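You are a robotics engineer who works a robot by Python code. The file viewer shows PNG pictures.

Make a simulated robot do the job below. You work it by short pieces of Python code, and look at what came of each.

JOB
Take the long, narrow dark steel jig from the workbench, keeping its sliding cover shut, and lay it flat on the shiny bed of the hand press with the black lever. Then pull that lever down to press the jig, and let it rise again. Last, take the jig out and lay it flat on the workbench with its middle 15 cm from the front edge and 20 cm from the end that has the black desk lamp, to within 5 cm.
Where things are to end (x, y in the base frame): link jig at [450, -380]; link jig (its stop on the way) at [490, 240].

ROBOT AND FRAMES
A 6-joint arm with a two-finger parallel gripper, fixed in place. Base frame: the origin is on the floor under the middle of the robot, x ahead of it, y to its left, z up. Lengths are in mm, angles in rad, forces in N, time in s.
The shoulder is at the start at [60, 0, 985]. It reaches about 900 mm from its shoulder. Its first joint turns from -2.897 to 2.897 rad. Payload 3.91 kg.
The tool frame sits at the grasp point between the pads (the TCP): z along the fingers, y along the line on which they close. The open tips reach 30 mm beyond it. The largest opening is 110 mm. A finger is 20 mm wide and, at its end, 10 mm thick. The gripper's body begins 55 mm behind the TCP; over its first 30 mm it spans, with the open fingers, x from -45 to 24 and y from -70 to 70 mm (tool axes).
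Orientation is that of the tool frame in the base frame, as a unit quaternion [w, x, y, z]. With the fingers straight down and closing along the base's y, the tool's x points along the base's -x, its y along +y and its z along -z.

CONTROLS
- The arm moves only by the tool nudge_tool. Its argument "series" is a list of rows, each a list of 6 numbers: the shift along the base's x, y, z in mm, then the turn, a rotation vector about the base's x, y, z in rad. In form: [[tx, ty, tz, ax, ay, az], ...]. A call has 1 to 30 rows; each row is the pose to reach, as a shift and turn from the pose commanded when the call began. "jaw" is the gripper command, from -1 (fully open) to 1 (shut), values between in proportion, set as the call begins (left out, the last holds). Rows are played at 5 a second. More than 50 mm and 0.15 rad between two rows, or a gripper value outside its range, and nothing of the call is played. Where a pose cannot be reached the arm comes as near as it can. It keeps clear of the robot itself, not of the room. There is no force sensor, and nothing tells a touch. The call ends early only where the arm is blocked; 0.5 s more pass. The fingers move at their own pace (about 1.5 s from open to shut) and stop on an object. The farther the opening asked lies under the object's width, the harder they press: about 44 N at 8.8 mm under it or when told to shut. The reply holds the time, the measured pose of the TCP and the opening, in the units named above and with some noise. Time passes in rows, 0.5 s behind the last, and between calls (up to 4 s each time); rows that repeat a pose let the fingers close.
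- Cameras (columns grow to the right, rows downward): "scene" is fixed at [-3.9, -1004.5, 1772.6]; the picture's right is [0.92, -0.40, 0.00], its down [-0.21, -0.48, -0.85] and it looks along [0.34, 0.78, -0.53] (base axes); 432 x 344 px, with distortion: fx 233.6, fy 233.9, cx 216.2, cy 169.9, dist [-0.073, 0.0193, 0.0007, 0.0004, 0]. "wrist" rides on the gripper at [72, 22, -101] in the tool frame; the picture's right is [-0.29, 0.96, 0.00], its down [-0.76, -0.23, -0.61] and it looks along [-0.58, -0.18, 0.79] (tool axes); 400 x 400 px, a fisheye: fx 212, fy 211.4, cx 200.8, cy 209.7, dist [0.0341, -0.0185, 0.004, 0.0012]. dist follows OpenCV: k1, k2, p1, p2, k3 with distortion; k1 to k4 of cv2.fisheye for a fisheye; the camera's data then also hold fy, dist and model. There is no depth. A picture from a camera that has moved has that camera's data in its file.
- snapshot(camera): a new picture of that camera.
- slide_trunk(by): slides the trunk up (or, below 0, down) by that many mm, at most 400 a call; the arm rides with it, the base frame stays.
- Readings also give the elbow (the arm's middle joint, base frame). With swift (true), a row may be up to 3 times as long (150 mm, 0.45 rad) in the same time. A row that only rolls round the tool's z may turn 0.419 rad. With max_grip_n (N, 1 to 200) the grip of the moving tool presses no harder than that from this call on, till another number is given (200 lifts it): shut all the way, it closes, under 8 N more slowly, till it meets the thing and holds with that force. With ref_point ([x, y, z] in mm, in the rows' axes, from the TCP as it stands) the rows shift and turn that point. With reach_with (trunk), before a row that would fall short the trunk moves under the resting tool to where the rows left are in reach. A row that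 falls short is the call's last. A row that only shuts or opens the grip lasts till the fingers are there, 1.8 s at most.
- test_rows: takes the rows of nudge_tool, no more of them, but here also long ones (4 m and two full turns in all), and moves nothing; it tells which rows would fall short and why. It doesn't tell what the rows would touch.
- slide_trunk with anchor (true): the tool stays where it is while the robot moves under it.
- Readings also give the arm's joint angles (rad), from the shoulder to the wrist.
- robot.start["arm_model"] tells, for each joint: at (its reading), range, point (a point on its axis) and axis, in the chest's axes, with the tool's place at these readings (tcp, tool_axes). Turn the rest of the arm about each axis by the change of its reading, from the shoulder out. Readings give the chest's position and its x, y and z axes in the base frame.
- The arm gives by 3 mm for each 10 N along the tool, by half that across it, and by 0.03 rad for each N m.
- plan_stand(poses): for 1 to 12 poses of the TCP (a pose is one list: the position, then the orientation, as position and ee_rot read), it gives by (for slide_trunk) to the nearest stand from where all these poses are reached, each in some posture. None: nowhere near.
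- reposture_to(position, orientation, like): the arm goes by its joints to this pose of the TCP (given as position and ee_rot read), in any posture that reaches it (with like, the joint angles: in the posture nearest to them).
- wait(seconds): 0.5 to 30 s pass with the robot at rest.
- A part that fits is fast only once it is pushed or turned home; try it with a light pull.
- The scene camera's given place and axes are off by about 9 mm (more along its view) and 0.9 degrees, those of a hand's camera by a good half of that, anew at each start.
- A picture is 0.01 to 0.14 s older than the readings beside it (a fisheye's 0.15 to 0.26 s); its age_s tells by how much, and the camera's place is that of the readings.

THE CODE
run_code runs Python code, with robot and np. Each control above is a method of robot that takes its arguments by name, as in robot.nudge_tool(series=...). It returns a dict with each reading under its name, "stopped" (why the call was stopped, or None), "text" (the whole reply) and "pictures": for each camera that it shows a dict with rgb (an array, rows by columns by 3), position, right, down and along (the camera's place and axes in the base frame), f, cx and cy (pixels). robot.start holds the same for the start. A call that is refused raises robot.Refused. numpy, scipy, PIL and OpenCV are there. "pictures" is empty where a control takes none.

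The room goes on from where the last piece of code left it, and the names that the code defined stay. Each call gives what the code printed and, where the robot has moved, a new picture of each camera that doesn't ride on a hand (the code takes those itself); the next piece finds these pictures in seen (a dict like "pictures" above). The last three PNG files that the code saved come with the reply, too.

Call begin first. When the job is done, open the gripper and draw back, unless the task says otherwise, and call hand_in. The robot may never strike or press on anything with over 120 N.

Request:
begin()

```text
The code runs in /workdir/runs/start0.
t: 0.0
position: [439.2, 32.6, 1233.5]
ee_rot: [-0.001, -0.001, 1.0, 0.0]
width: 110.4
joint angles: [-0.086, 0.234, 0.0, 0.97, 0.0, 1.937, 0.086]
elbow: [113.4, 5.2, 1346.8]
trunk travel left (down, up): [-425.0, 165.0]
chest position: [0.2, 0.5, 986.6]
chest axes: [[1.0, 0.0, -0.0004], [0.0, 1.0, -0.0005], [0.0004, 0.0005, 1.0]]
at 0 s; pictures: scene
```

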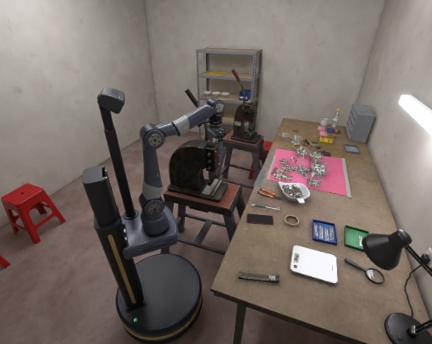

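```python
from PIL import Image
import json, cv2
print(robot.start.keys())
print(robot.start['arm_model'])
p=robot.start['pictures']['scene']
print({k:v for k,v in p.items() if k!='rgb'})
Image.fromarray(p['rgb']).resize((1728,1376),Image.LANCZOS).save('s.png')
r=robot.snapshot(camera='wrist')
print(r['text'])
w=r['pictures']['wrist']
print({k:v for k,v in w.items() if k!='rgb'})
Image.fromarray(w['rgb']).resize((1200,1200),Image.LANCZOS).save('w.png')
```

```text
dict_keys(['stopped', 'text', 't', 'position', 'ee_rot', 'width', 'joint angles', 'elbow', 'trunk travel left (down, up)', 'chest position', 'chest axes', 'pictures', 'arm_model'])
{'at': [-0.08587, 0.23318, 0.0, 0.97093, 0.0, 1.93749, 0.08587], 'range': [[-2.86234, 2.86234], [-1.46608, 2.05949], [0.0, 0.0], [0.03491, 2.6529], [-2.86234, 2.86234], [-2.00713, 2.00713], [-3.00197, 3.00197]], 'point': [[59.7, -0.4, -165.4], [59.6, -0.5, 0.2], [84.7, 1.6, 106.4], [114.1, 4.0, 361.3], [224.8, 13.5, 371.9], [437.3, 31.8, 453.9], [437.3, 31.8, 383.9]], 'axis': [[0.0004, 0.0005, -1.0], [-0.0857, 0.9963, 0.0005], [0.0, 0.0, 0.0], [-0.0857, 0.9963, 0.0005], [0.9299, 0.0798, 0.359], [-0.0857, 0.9963, 0.0004], [0.0005, 0.0005, -1.0]], 'slides': [False, False, False, False, False, False, False], 'tcp': [437.4, 31.9, 248.9], 'tool_axes': [[-1.0, 0.0, -0.0005], [0.0, 1.0, 0.0005], [0.0005, 0.0005, -1.0]]}
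{'position': array([   -3.9, -1004.5,  1772.6]), 'right': array([ 0.9167, -0.3997,  0.    ]), 'down': array([-0.2113, -0.4846, -0.8488]), 'along': array([ 0.3392,  0.7781, -0.5287]), 'f': 233.6, 'cx': 216.2, 'cy': 169.9, 'fy': 233.9, 'dist': array([-0.073 ,  0.0193,  0.0007,  0.0004,  0.    ]), 'model': 'radial', 'age_s': 0.061}
taken
{'position': array([ 367.4,   54.6, 1334.2]), 'right': array([ 2.904e-01,  9.570e-01, -6.000e-04]), 'down': array([ 0.76  , -0.2302,  0.6078]), 'along': array([ 0.5815, -0.1769, -0.794 ]), 'f': 212.0, 'cx': 200.8, 'cy': 209.7, 'fy': 211.4, 'dist': array([ 0.0341, -0.0185,  0.004 ,  0.0012]), 'model': 'fisheye', 'age_s': 0.218}
at 0 s; pictures: s.png, w.png
```

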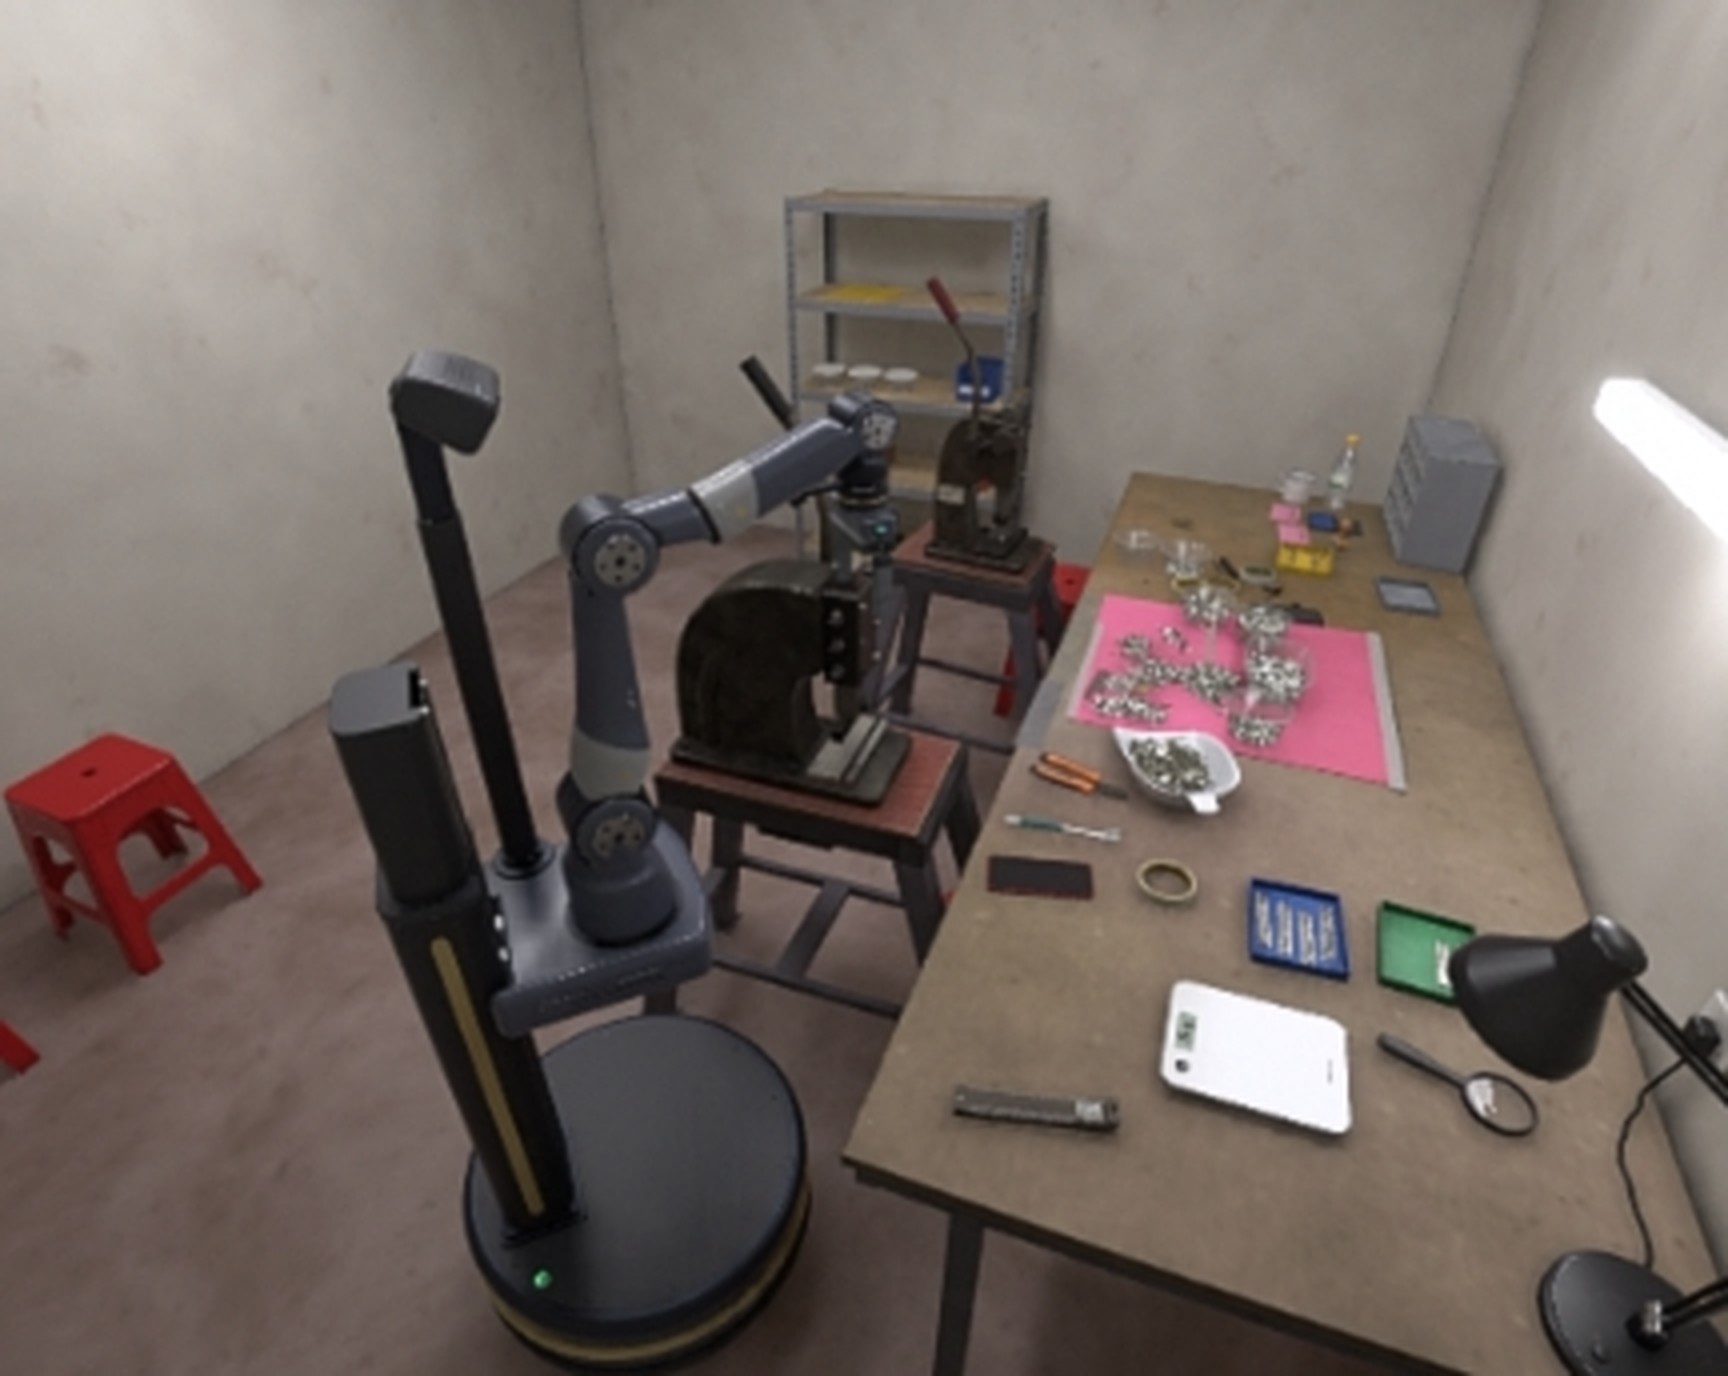

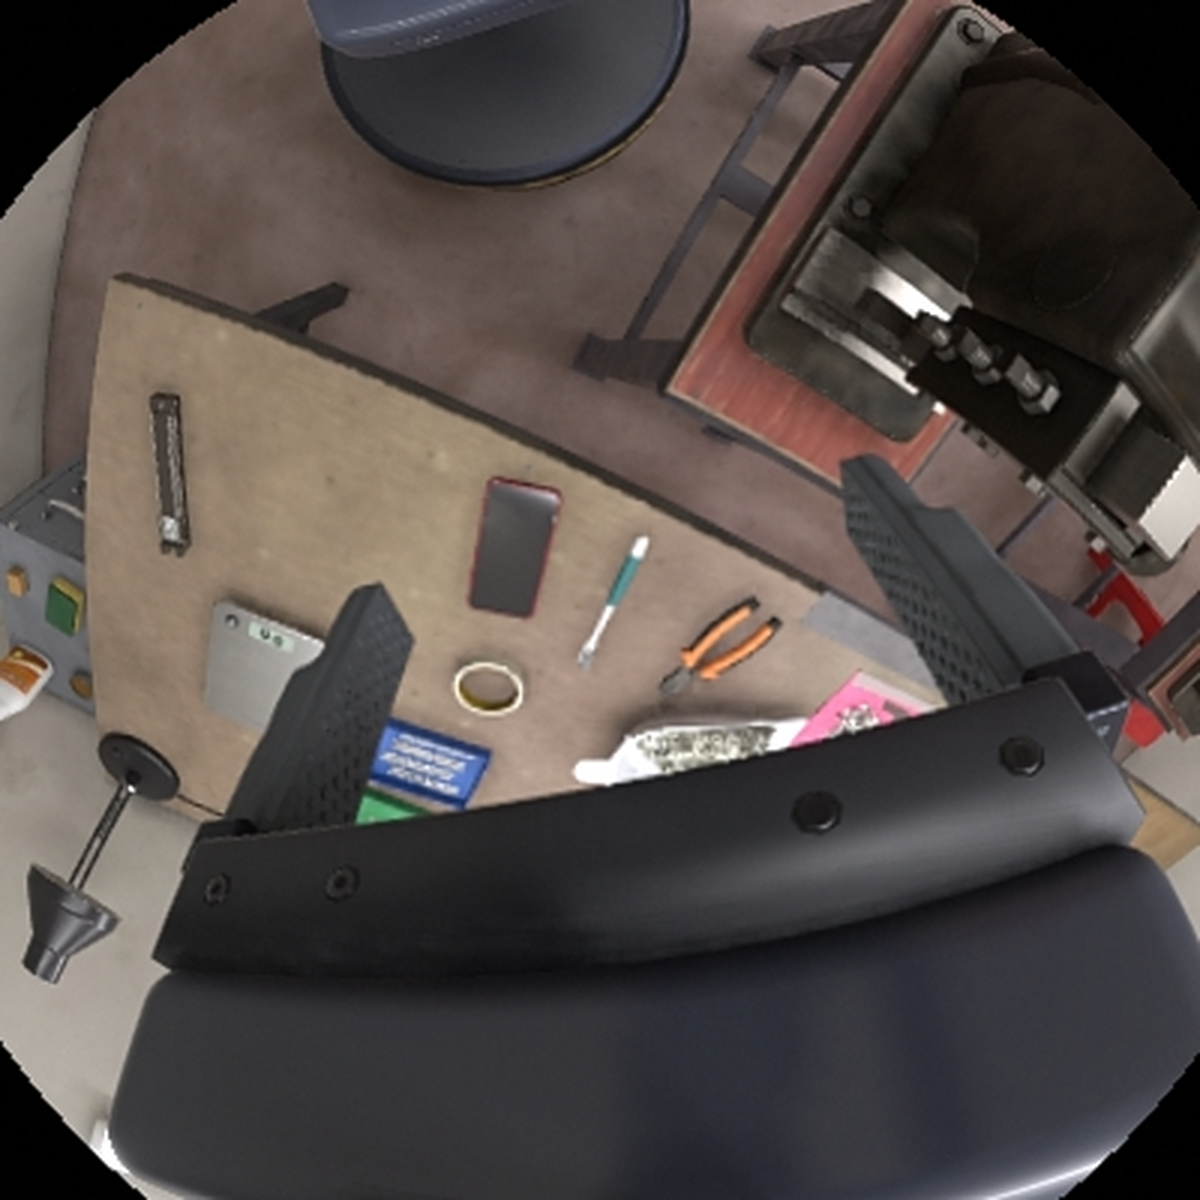

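```python
from scipy.spatial.transform import Rotation as Rot
from PIL import ImageDraw
def Kof(p): return np.array([[p['f'],0,p['cx']],[0,p.get('fy',p['f']),p['cy']],[0,0,1.]])
def Rof(p): return np.stack([p['right'],p['down'],p['along']],1)
def ray(p,u,v):
    if p['model']=='fisheye':
        x=(u-p['cx'])/p['f']; y=(v-p['cy'])/p['fy']; td=np.hypot(x,y); k=p['dist']; th=td
        for _ in range(20):
            th=td/(1+k[0]*th**2+k[1]*th**4+k[2]*th**6+k[3]*th**8)
        d=np.array([np.sin(th)*x/max(td,1e-9),np.sin(th)*y/max(td,1e-9),np.cos(th)])
    else:
        q=cv2.undistortPoints(np.array([[[u,v]]],float),Kof(p),np.array(p['dist']))[0,0]
        d=np.array([q[0],q[1],1.])
    d=Rof(p)@d
    return np.array(p['position'],float),d/np.linalg.norm(d)
def proj(p,P):
    P=np.atleast_2d(np.array(P,float)); c=(P-p['position'])@Rof(p)
    k=p['dist']
    if p['model']=='fisheye':
        r=np.hypot(c[:,0],c[:,1]); th=np.arctan2(r,c[:,2])
        td=th*(1+k[0]*th**2+k[1]*th**4+k[2]*th**6+k[3]*th**8)
        s=td/np.maximum(r,1e-9)
        return np.stack([p['cx']+p['f']*s*c[:,0],p['cy']+p['fy']*s*c[:,1]],1)
    x=c[:,0]/c[:,2];y=c[:,1]/c[:,2];r2=x*x+y*y
    s=1+k[0]*r2+k[1]*r2**2+k[4]*r2**3
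    xd=x*s+2*k[2]*x*y+k[3]*(r2+2*x*x); yd=y*s+k[2]*(r2+2*y*y)+2*k[3]*x*y
    return np.stack([p['cx']+p['f']*xd,p['cy']+p['fy']*yd],1)
def onz(p,u,v,z):
    o,d=ray(p,u,v); return o+d*(z-o[2])/d[2]
def tri(obs):
    A=np.zeros((3,3));b=np.zeros(3);rs=[]
    for p,u,v in obs:
        o,d=ray(p,u,v);M=np.eye(3)-np.outer(d,d);A+=M;b+=M@o;rs.append((o,M))
    X=np.linalg.solve(A,b)
    return X.round(1),[round(float(np.linalg.norm(M@(X-o))),1) for o,M in rs]
def up(u,s): return (u+0.5)/s-0.5
S0=p;W0=w
def t2(a,b): return tri([(S0,up(a[0],4),up(a[1],4)),(W0,up(b[0],3),up(b[1],3))])
print('bench corner',t2((845,1157),(110,277)))
print('jig end1',t2((955,1102),(165,397)))
print('jig end2',t2((1117,1112),(175,552)))
print('tape',t2((1167,878),(489,688)))
print('phone c',t2((991,856),(562,488)),t2((989,890),(489,478)))
print('stand corner',t2((921,838),(668,390)))
print('base corner',t2((880,797),(750,340)))
print('bed corner',t2((838,783),(783,307)))
print('base corner2',t2((908,735),(908,440)))
```

```text
bench corner (array([ 213.3, -433.2,  744.7]), [4.4, 4.4])
jig end1 (array([ 361.9, -428. ,  754.9]), [1.9, 1.9])
jig end2 (array([ 525.8, -525.7,  766.9]), [2.3, 2.3])
tape (array([ 831.9, -232.8,  767.1]), [3.2, 3.2])
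phone c (array([617. , -64.3, 750.6]), [5.7, 5.7]) (array([ 579.6, -129.3,  751.9]), [2.1, 2.1])
stand corner (array([559.3,  63.8, 707.2]), [3.8, 3.8])
base corner (array([520. , 148.8, 746.1]), [4.5, 4.5])
bed corner (array([474. , 183.9, 770.6]), [12.4, 12.4])
base corner2 (array([650.1, 294.6, 748.2]), [1.3, 1.3])
at 0 s; pictures: none, as the robot has not moved
```

```python
def q2R(q): return Rot.from_quat([q[1],q[2],q[3],q[0]]).as_matrix()
def R2q(R):
    q=Rot.from_matrix(R).as_quat(); return [float(q[3]),float(q[0]),float(q[1]),float(q[2])]
RD=np.array([[-1,0,0],[0,1,0],[0,0,-1.]])
def Rz(a): return Rot.from_rotvec([0,0,np.radians(a)]).as_matrix()
def Ry(a): return Rot.from_rotvec([0,np.radians(a),0]).as_matrix()
def Rx(a): return Rot.from_rotvec([np.radians(a),0,0]).as_matrix()
def ori(yaw,tilt=0,roll=0):
    # fingers lean by tilt toward heading yaw; roll about tool z
    return Rz(yaw)@Ry(-tilt)@RD@Rz(roll)
CMD={'p':np.array([437.6,32.0,1234.0]),'R':RD.copy()}
LAST={}
def show(r):
    print({k:r[k] for k in ['t','position','ee_rot','width','joint angles','elbow','stopped'] if k in r}, 'trunk',r.get('trunk travel left (down, up)'))
def rows_for(ways,step=40,astep=0.12):
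    p0,R0=CMD['p'],CMD['R']; rows=[];poses=[];pp,RR=p0,R0
    for (p1,R1) in ways:
        p1=np.array(p1,float); R1=RR if R1 is None else R1
        rv=Rot.from_matrix(R1@RR.T).as_rotvec()
        n=max(1,int(np.ceil(max(np.linalg.norm(p1-pp)/step,np.linalg.norm(rv)/astep))))
        for i in range(1,n+1):
            poses.append((pp+(p1-pp)*i/n,Rot.from_rotvec(rv*i/n).as_matrix()@RR))
        pp,RR=p1,R1
    return poses
def torow(pose): 
    return [float(x) for x in list(pose[0]-CMD['p'])+list(Rot.from_matrix(pose[1]@CMD['R'].T).as_rotvec())]
def play(poses,quiet=False,**kw):
    r=None
    for i in range(0,len(poses),30):
        ch=poses[i:i+30]
        r=robot.nudge_tool(series=[torow(x) for x in ch],**kw)
        LAST['r']=r
        CMD['p'],CMD['R']=ch[-1][0].copy(),ch[-1][1].copy()
        e=np.linalg.norm(np.array(r['position'])-CMD['p'])
        if r['stopped'] or e>8:
            print('!!',r['text'],'err',e); break
    if not quiet: show(r); print('cmd',CMD['p'].round(1),'err',(np.array(r['position'])-CMD['p']).round(1),np.degrees(Rot.from_matrix(q2R(r['ee_rot'])@CMD['R'].T).as_rotvec()).round(2))
    return r
def go(p,R=None,step=40,astep=0.12,**kw): return play(rows_for([(p,R)],step,astep),**kw)
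def test(ways):
    poses=rows_for(ways,step=150,astep=0.4)
    r=robot.test_rows(series=[torow(x) for x in poses[:30]]); print(r['text'])
PICS={}
def snap(name,cam='wrist',s=3,save=True):
    q=robot.snapshot(camera=cam)['pictures'][cam]; PICS[name]=q
    if save: Image.fromarray(q['rgb']).resize((q['rgb'].shape[1]*s,q['rgb'].shape[0]*s),Image.LANCZOS).save(name+'.png')
    return q
def onplane(p,u,v,P0,n):
    o,d=ray(p,u,v); n=np.array(n,float); return o+d*((np.array(P0)-o)@n)/(d@n)
for uv in [(745,360),(795,420),(850,570),(780,562),(680,700),(845,720)]:
    print(uv,onplane(S0,up(uv[0],4),up(uv[1],4),[530,270,0],[0.68,0.73,0]).round())
test([((380,-150,1200),ori(60,25))])
```

```text
(745, 360) [ 404.  388. 1446.]
(795, 420) [ 461.  334. 1361.]
(850, 570) [ 525.  275. 1123.]
(780, 562) [ 434.  360. 1119.]
(680, 700) [268. 514. 795.]
(845, 720) [516. 283. 826.]
every row is in reach
at 0 s; pictures: scene
```

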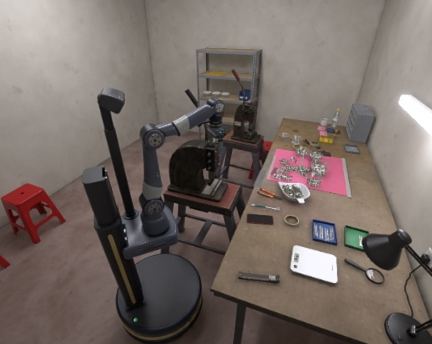

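```python
r=go((420,-150,1230),ori(0,0))
r=go((420,-150,1200),ori(70,40))
snap('w1'); snap('s1','scene',4)
```

```text
{'t': 1.5, 'position': [421.4, -149.9, 1230.4], 'ee_rot': [-0.001, -0.001, 1.0, 0.001], 'width': 110.4, 'joint angles': [0.394, 0.264, 0.0, 0.948, 0.002, 1.93, -0.394], 'elbow': [120.5, -26.5, 1344.0], 'stopped': None} trunk [-425.0, 165.0]
cmd [ 420. -150. 1230.] err [1.4 0.1 0.4] [0.11 0.11 0.11]
{'t': 4.4, 'position': [420.1, -150.0, 1198.3], 'ee_rot': [0.281, -0.538, 0.771, 0.195], 'width': 110.4, 'joint angles': [0.714, 0.302, 0.0, 1.133, 0.689, 1.908, -1.766], 'elbow': [122.0, -54.0, 1342.1], 'stopped': None} trunk [-425.0, 165.0]
cmd [ 420. -150. 1200.] err [ 0.1  0.  -1.7] [-0.05 -0.08 -0.22]
at 4 s; pictures: scene, w1.png, s1.png
```

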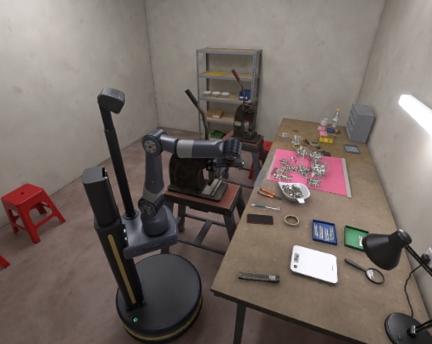

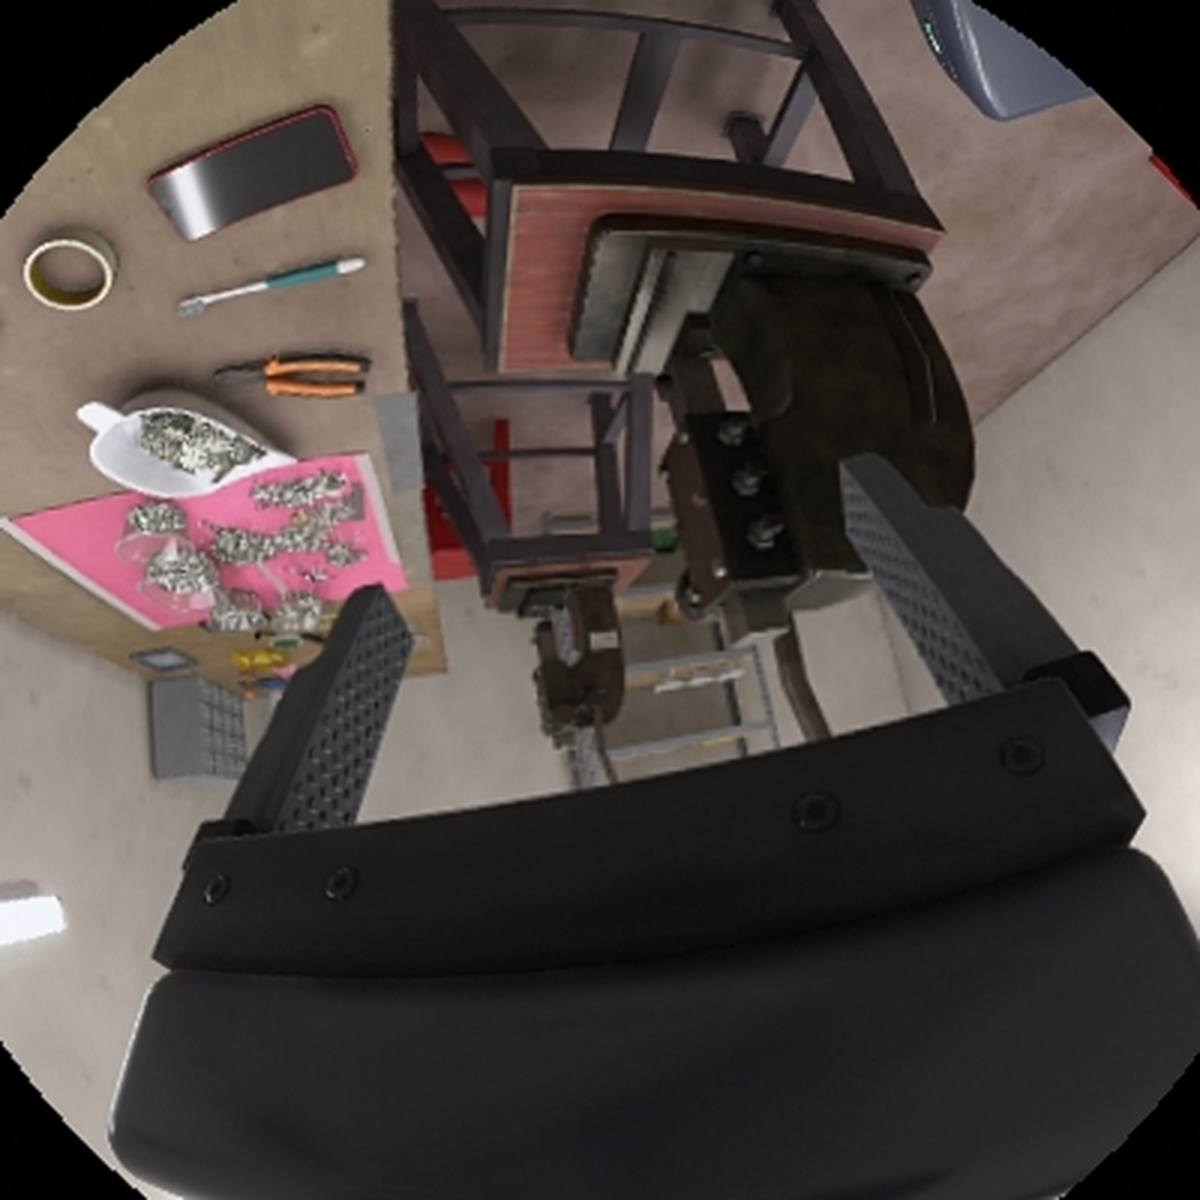

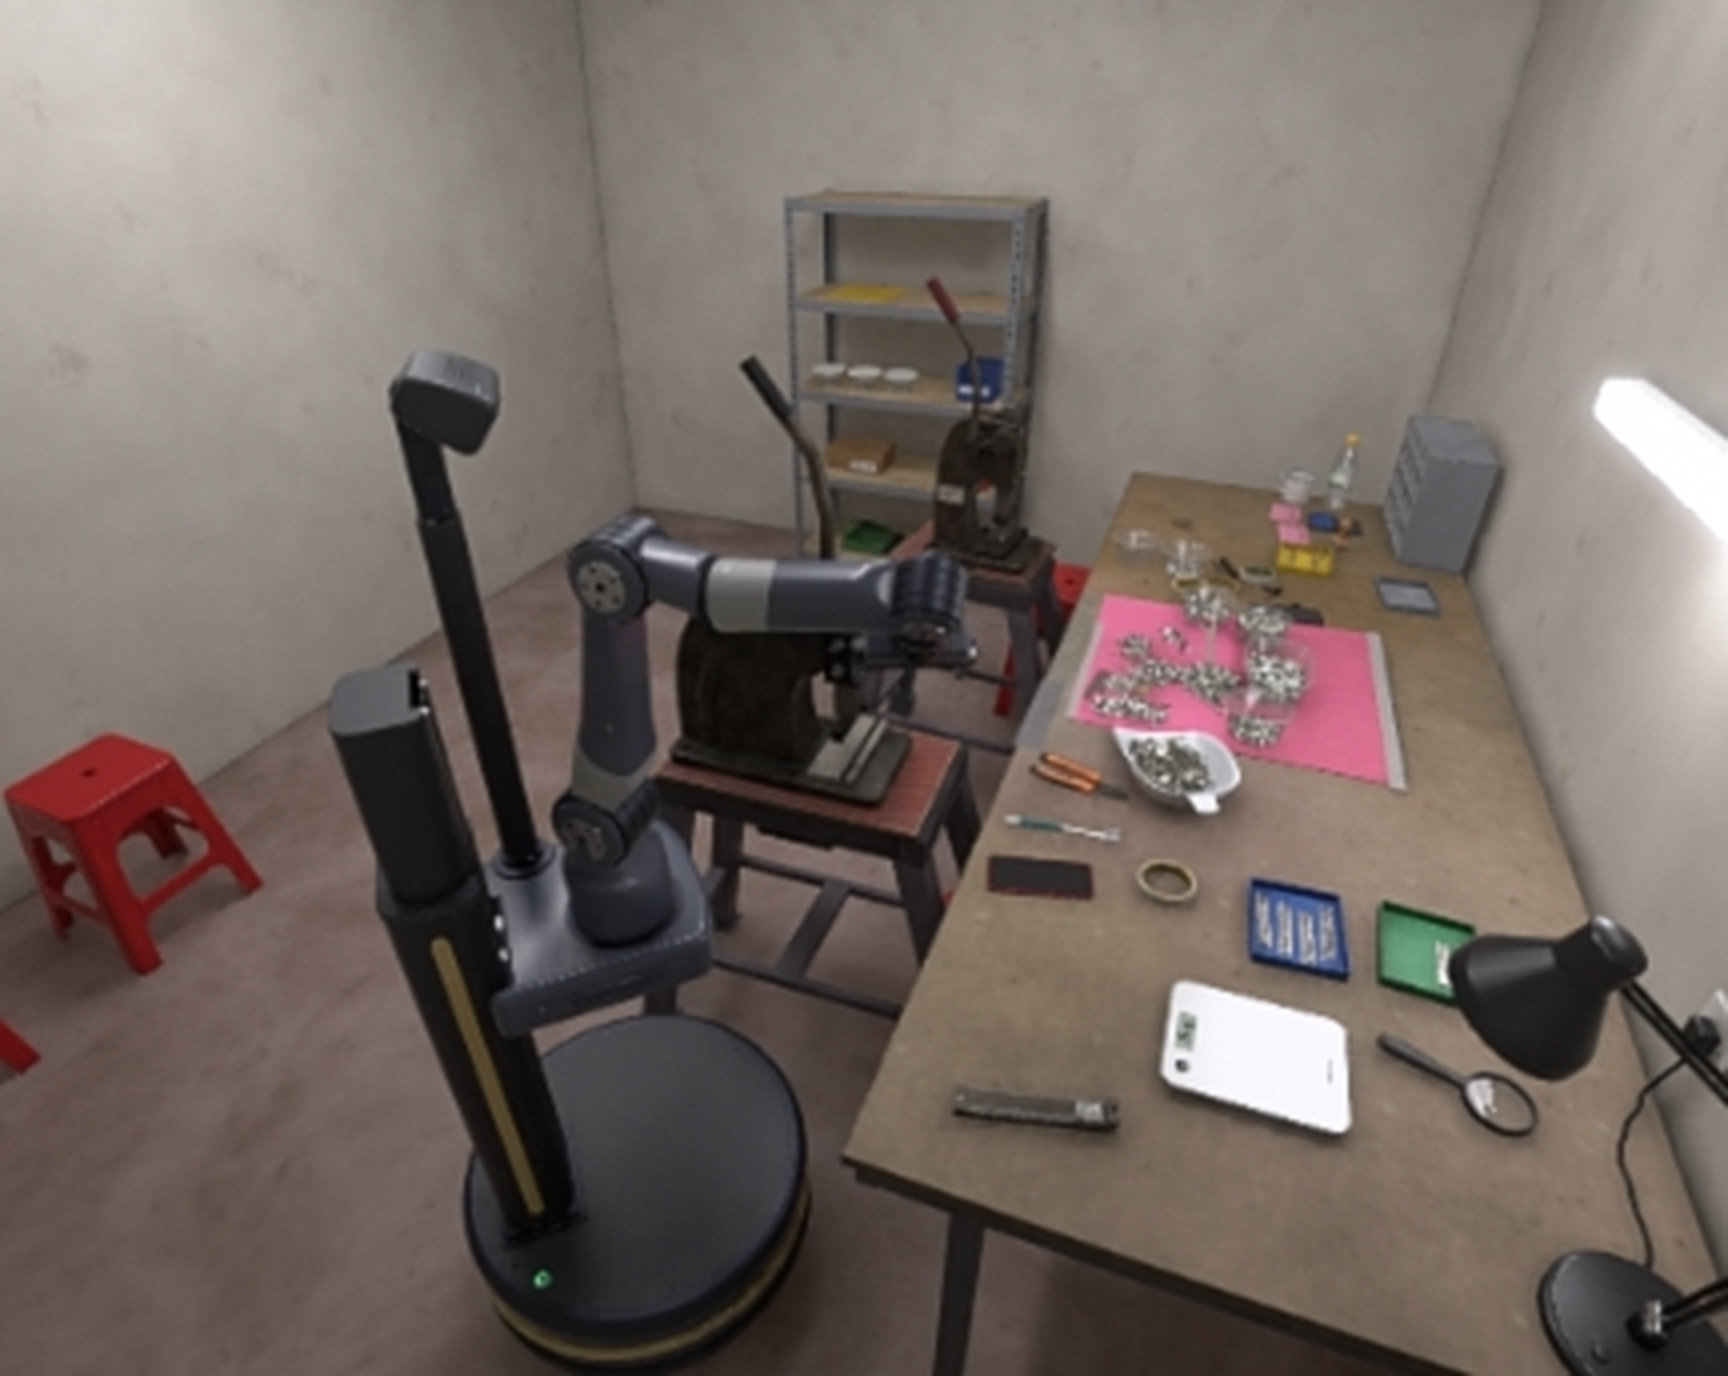

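```python
def rect(src,target,fov=60,N=1000,name=None,gamma=0.7,upv=(0,0,1)):
    q=PICS[src] if isinstance(src,str) else src
    o=np.array(q['position'],float); a=np.array(target,float)-o; a/=np.linalg.norm(a)
    rgt=np.cross(a,upv); rgt/=np.linalg.norm(rgt); dn=np.cross(a,rgt)
    f=N/2/np.tan(np.radians(fov/2)); c=(N-1)/2
    uu,vv=np.meshgrid(np.arange(N),np.arange(N))
    D=a+((uu-c)/f)[...,None]*rgt+((vv-c)/f)[...,None]*dn
    m=proj(q,o+D.reshape(-1,3)*100).reshape(N,N,2).astype(np.float32)
    im=cv2.remap(q['rgb'],m[...,0],m[...,1],cv2.INTER_LANCZOS4)
    im=(255*(im/255.)**gamma).astype(np.uint8)
    v={'position':o,'right':rgt,'down':dn,'along':a,'f':f,'fy':f,'cx':c,'cy':c,'dist':np.zeros(5),'model':'radial','rgb':im}
    if name: PICS[name]=v; Image.fromarray(im).save(name+'.png')
    return v
def T(*a): return tri([(PICS[n],u,v) for n,u,v in a])
rect('w1',(500,260,900),70,name='r1')
r=go((380,-20,960),ori(55,50))
snap('w2'); rect('w2',(500,260,880),80,name='r2')
```

```text
{'t': 6.4, 'position': [381.5, -19.1, 960.3], 'ee_rot': [0.377, -0.417, 0.803, 0.195], 'width': 110.4, 'joint angles': [0.572, 0.227, 0.0, 2.114, 1.052, 1.084, -2.194], 'elbow': [106.0, -25.1, 1345.0], 'stopped': None} trunk [-425.0, 165.0]
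cmd [380. -20. 960.] err [1.5 0.9 0.3] [ 0.17 -0.21 -0.15]
at 6 s; pictures: scene, r1.png, w2.png, r2.png
```

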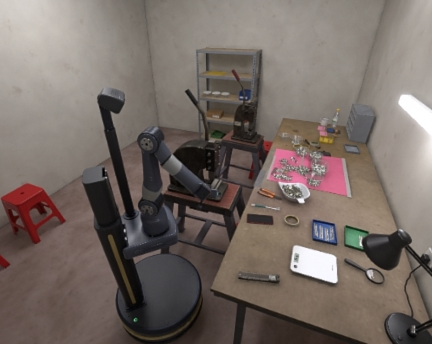

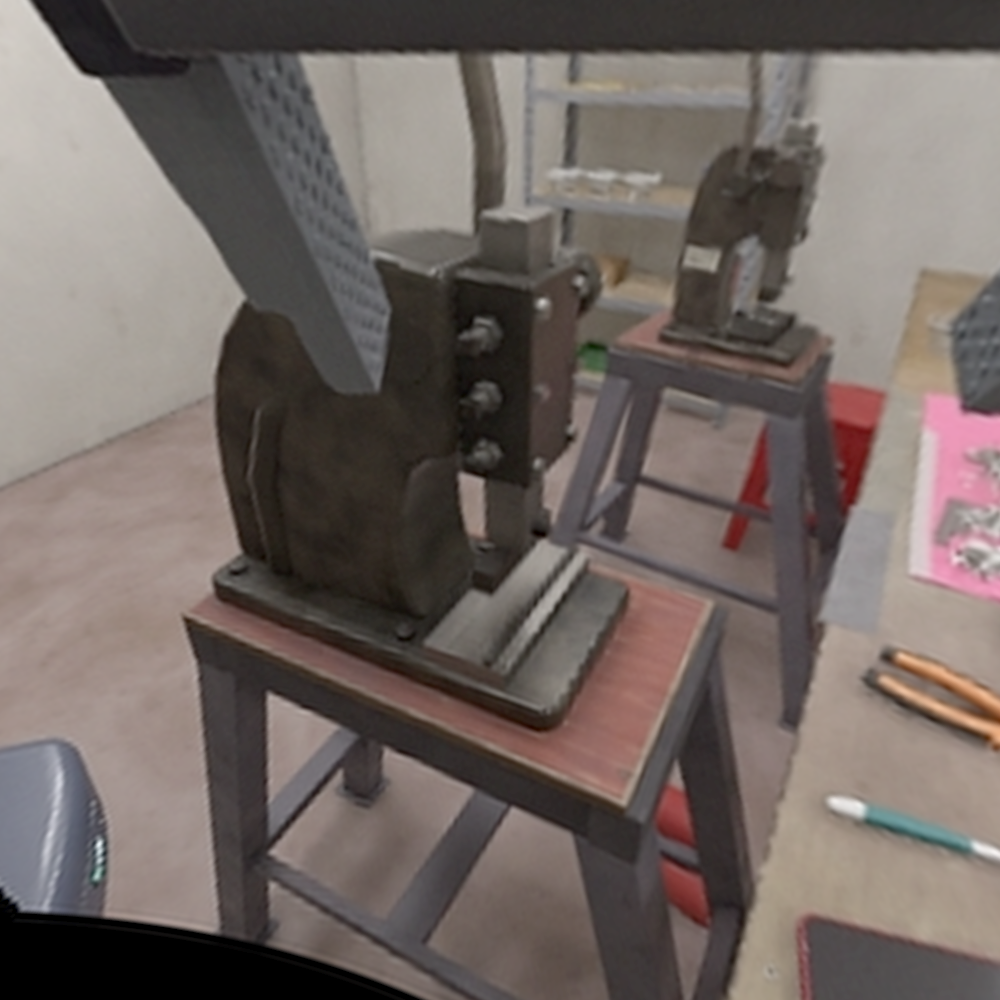

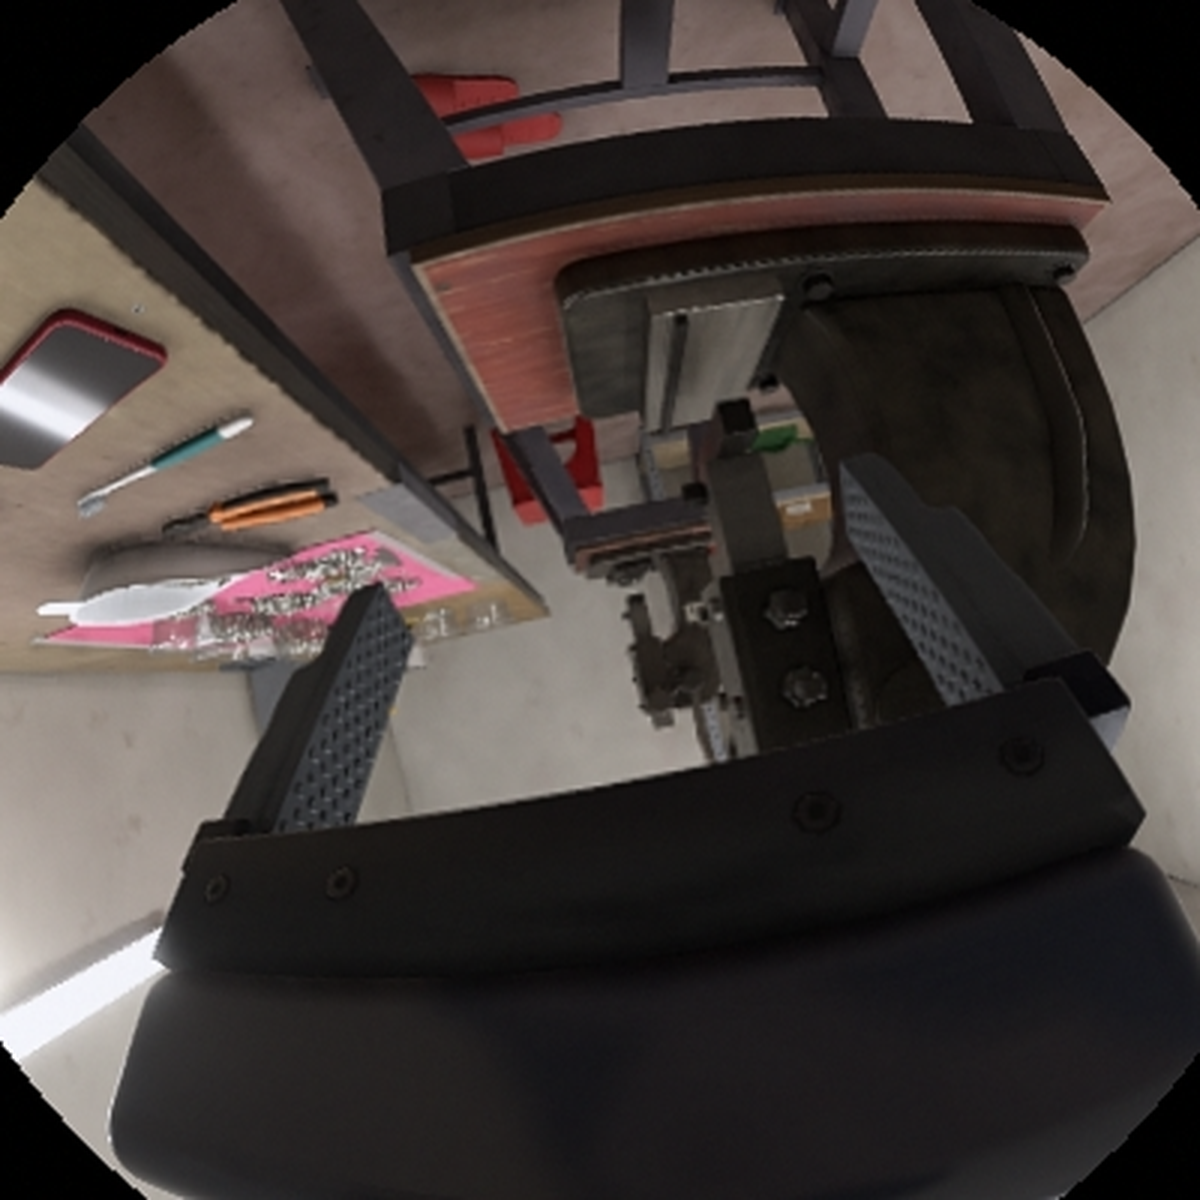

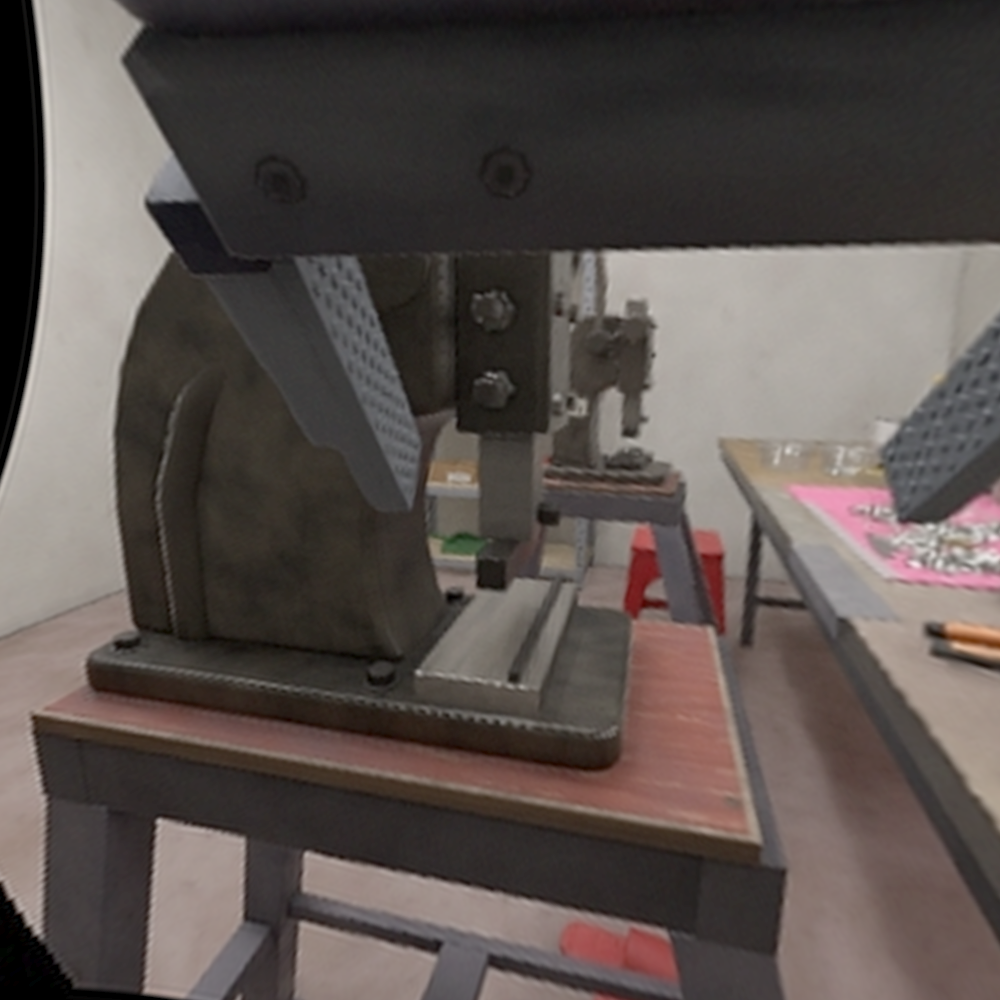

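```python
print('bed near-back',T(('r1',422,645),('r2',416,672)))
print('bed near-front',T(('r1',504,675),('r2',541,688)))
print('bed far-front',T(('r1',587,556),('r2',576,584)))
print('strip near',T(('r1',490,663),('r2',514,678)))
print('strip far',T(('r1',575,549),('r2',558,580)))
print('bolt',T(('r1',405,630),('r2',380,670)))
print('bolt b',T(('r1',238,568),('r2',126,638)))
print('stand c',T(('r1',623,806),('r2',757,843)))
print('stand c far',T(('r1',714,601),('r2',714,627)))
print('stand c back',T(('r1',184,615),('r2',33,714)))
print('guide low front',T(('r1',530,485),('r2',549,433)))
print('side bolt low',T(('r1',475,461),('r2',486,392)))
test([((520,-60,980),ori(80,50)),((680,40,960),ori(125,50))])
```

```text
bed near-back (array([417.2, 221.5, 783.1]), [0.2, 0.2])
bed near-front (array([479.2, 170.3, 779.7]), [0.4, 0.4])
bed far-front (array([612. , 314.1, 777.8]), [0.3, 0.3])
strip near (array([470.8, 187.8, 780. ]), [1.0, 1.0])
strip far (array([604.1, 330.9, 777.4]), [0.4, 0.4])
bolt (array([406.8, 262.4, 768. ]), [0.7, 0.7])
bolt b (array([251.4, 399.1, 772.1]), [0.1, 0.1])
stand c (array([548.3,  62.4, 722.1]), [0.5, 0.5])
stand c far (array([745.2, 265.3, 725. ]), [0.8, 0.8])
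stand c back (array([191.7, 381.5, 735.6]), [0.3, 0.3])
guide low front (array([517.6, 225.5, 931. ]), [1.2, 1.2])
side bolt low (array([472.1, 229.2, 958.6]), [0.7, 0.7])
would fall short: row 4 (row 4: joint 5 at its end (1 is at the shoulder); short by 39.0 mm and 0.175 rad; no clear posture reaches the last pose from here; it does with the tool turned by [0.192, -0.279, -0.401] rad about the base axes; with reach_with the robot looks for a place from which the rows are in reach)
at 6 s; pictures: scene
```

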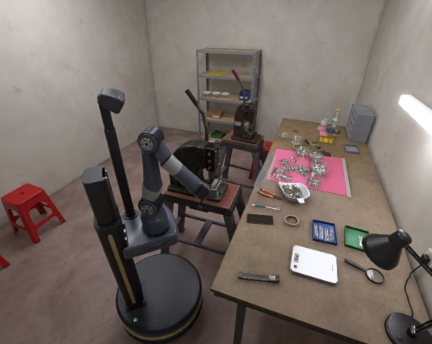

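```python
A=np.array([np.cos(np.radians(47.2)),np.sin(np.radians(47.2)),0]);B=np.array([A[1],-A[0],0]);Z=np.array([0,0,1.])
O=np.array([515,268,0.])
def PW(a,b,z): return O+a*A+b*B+z*Z
def PF(P): d=np.array(P)-O; return np.array([d@A,d@B,d[2]]).round(1)
print(PW(-60,210,900))
test([((520,-40,960),ori(80,35)),(PW(-60,210,900),ori(120,28))])
```

```text
[628.31679329  81.29353423 900.        ]
every row is in reach
at 6 s; pictures: scene
```

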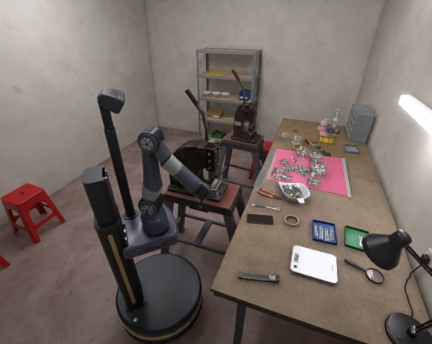

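```python
r=play(rows_for([((520,-40,960),ori(80,35))]))
snap('w3',save=False); rect('w3',PW(-30,0,830),60,name='r3')
r=play(rows_for([(PW(-60,210,900),ori(120,28))]))
snap('w4'); rect('w4',PW(-10,0,840),70,name='r4')
```

```text
{'t': 8.6, 'position': [520.0, -38.6, 959.1], 'ee_rot': [0.231, -0.612, 0.732, 0.191], 'width': 110.4, 'joint angles': [0.34, 0.586, 0.0, 1.443, 0.63, 1.285, -1.97], 'elbow': [224.7, -58.3, 1305.6], 'stopped': None} trunk [-425.0, 165.0]
cmd [520. -40. 960.] err [ 0.   1.4 -0.9] [-0.15 -0.15 -0.26]
{'t': 10.3, 'position': [629.0, 81.5, 899.4], 'ee_rot': [-0.12, 0.84, -0.486, -0.21], 'width': 110.4, 'joint angles': [0.003, 1.04, 0.0, 0.784, 0.417, 1.58, -2.149], 'elbow': [357.8, -1.9, 1195.3], 'stopped': None} trunk [-425.0, 165.0]
cmd [628.3  81.3 900. ] err [ 0.7  0.2 -0.6] [-0.08  0.12 -0.07]
at 10 s; pictures: scene, r3.png, w4.png, r4.png
```

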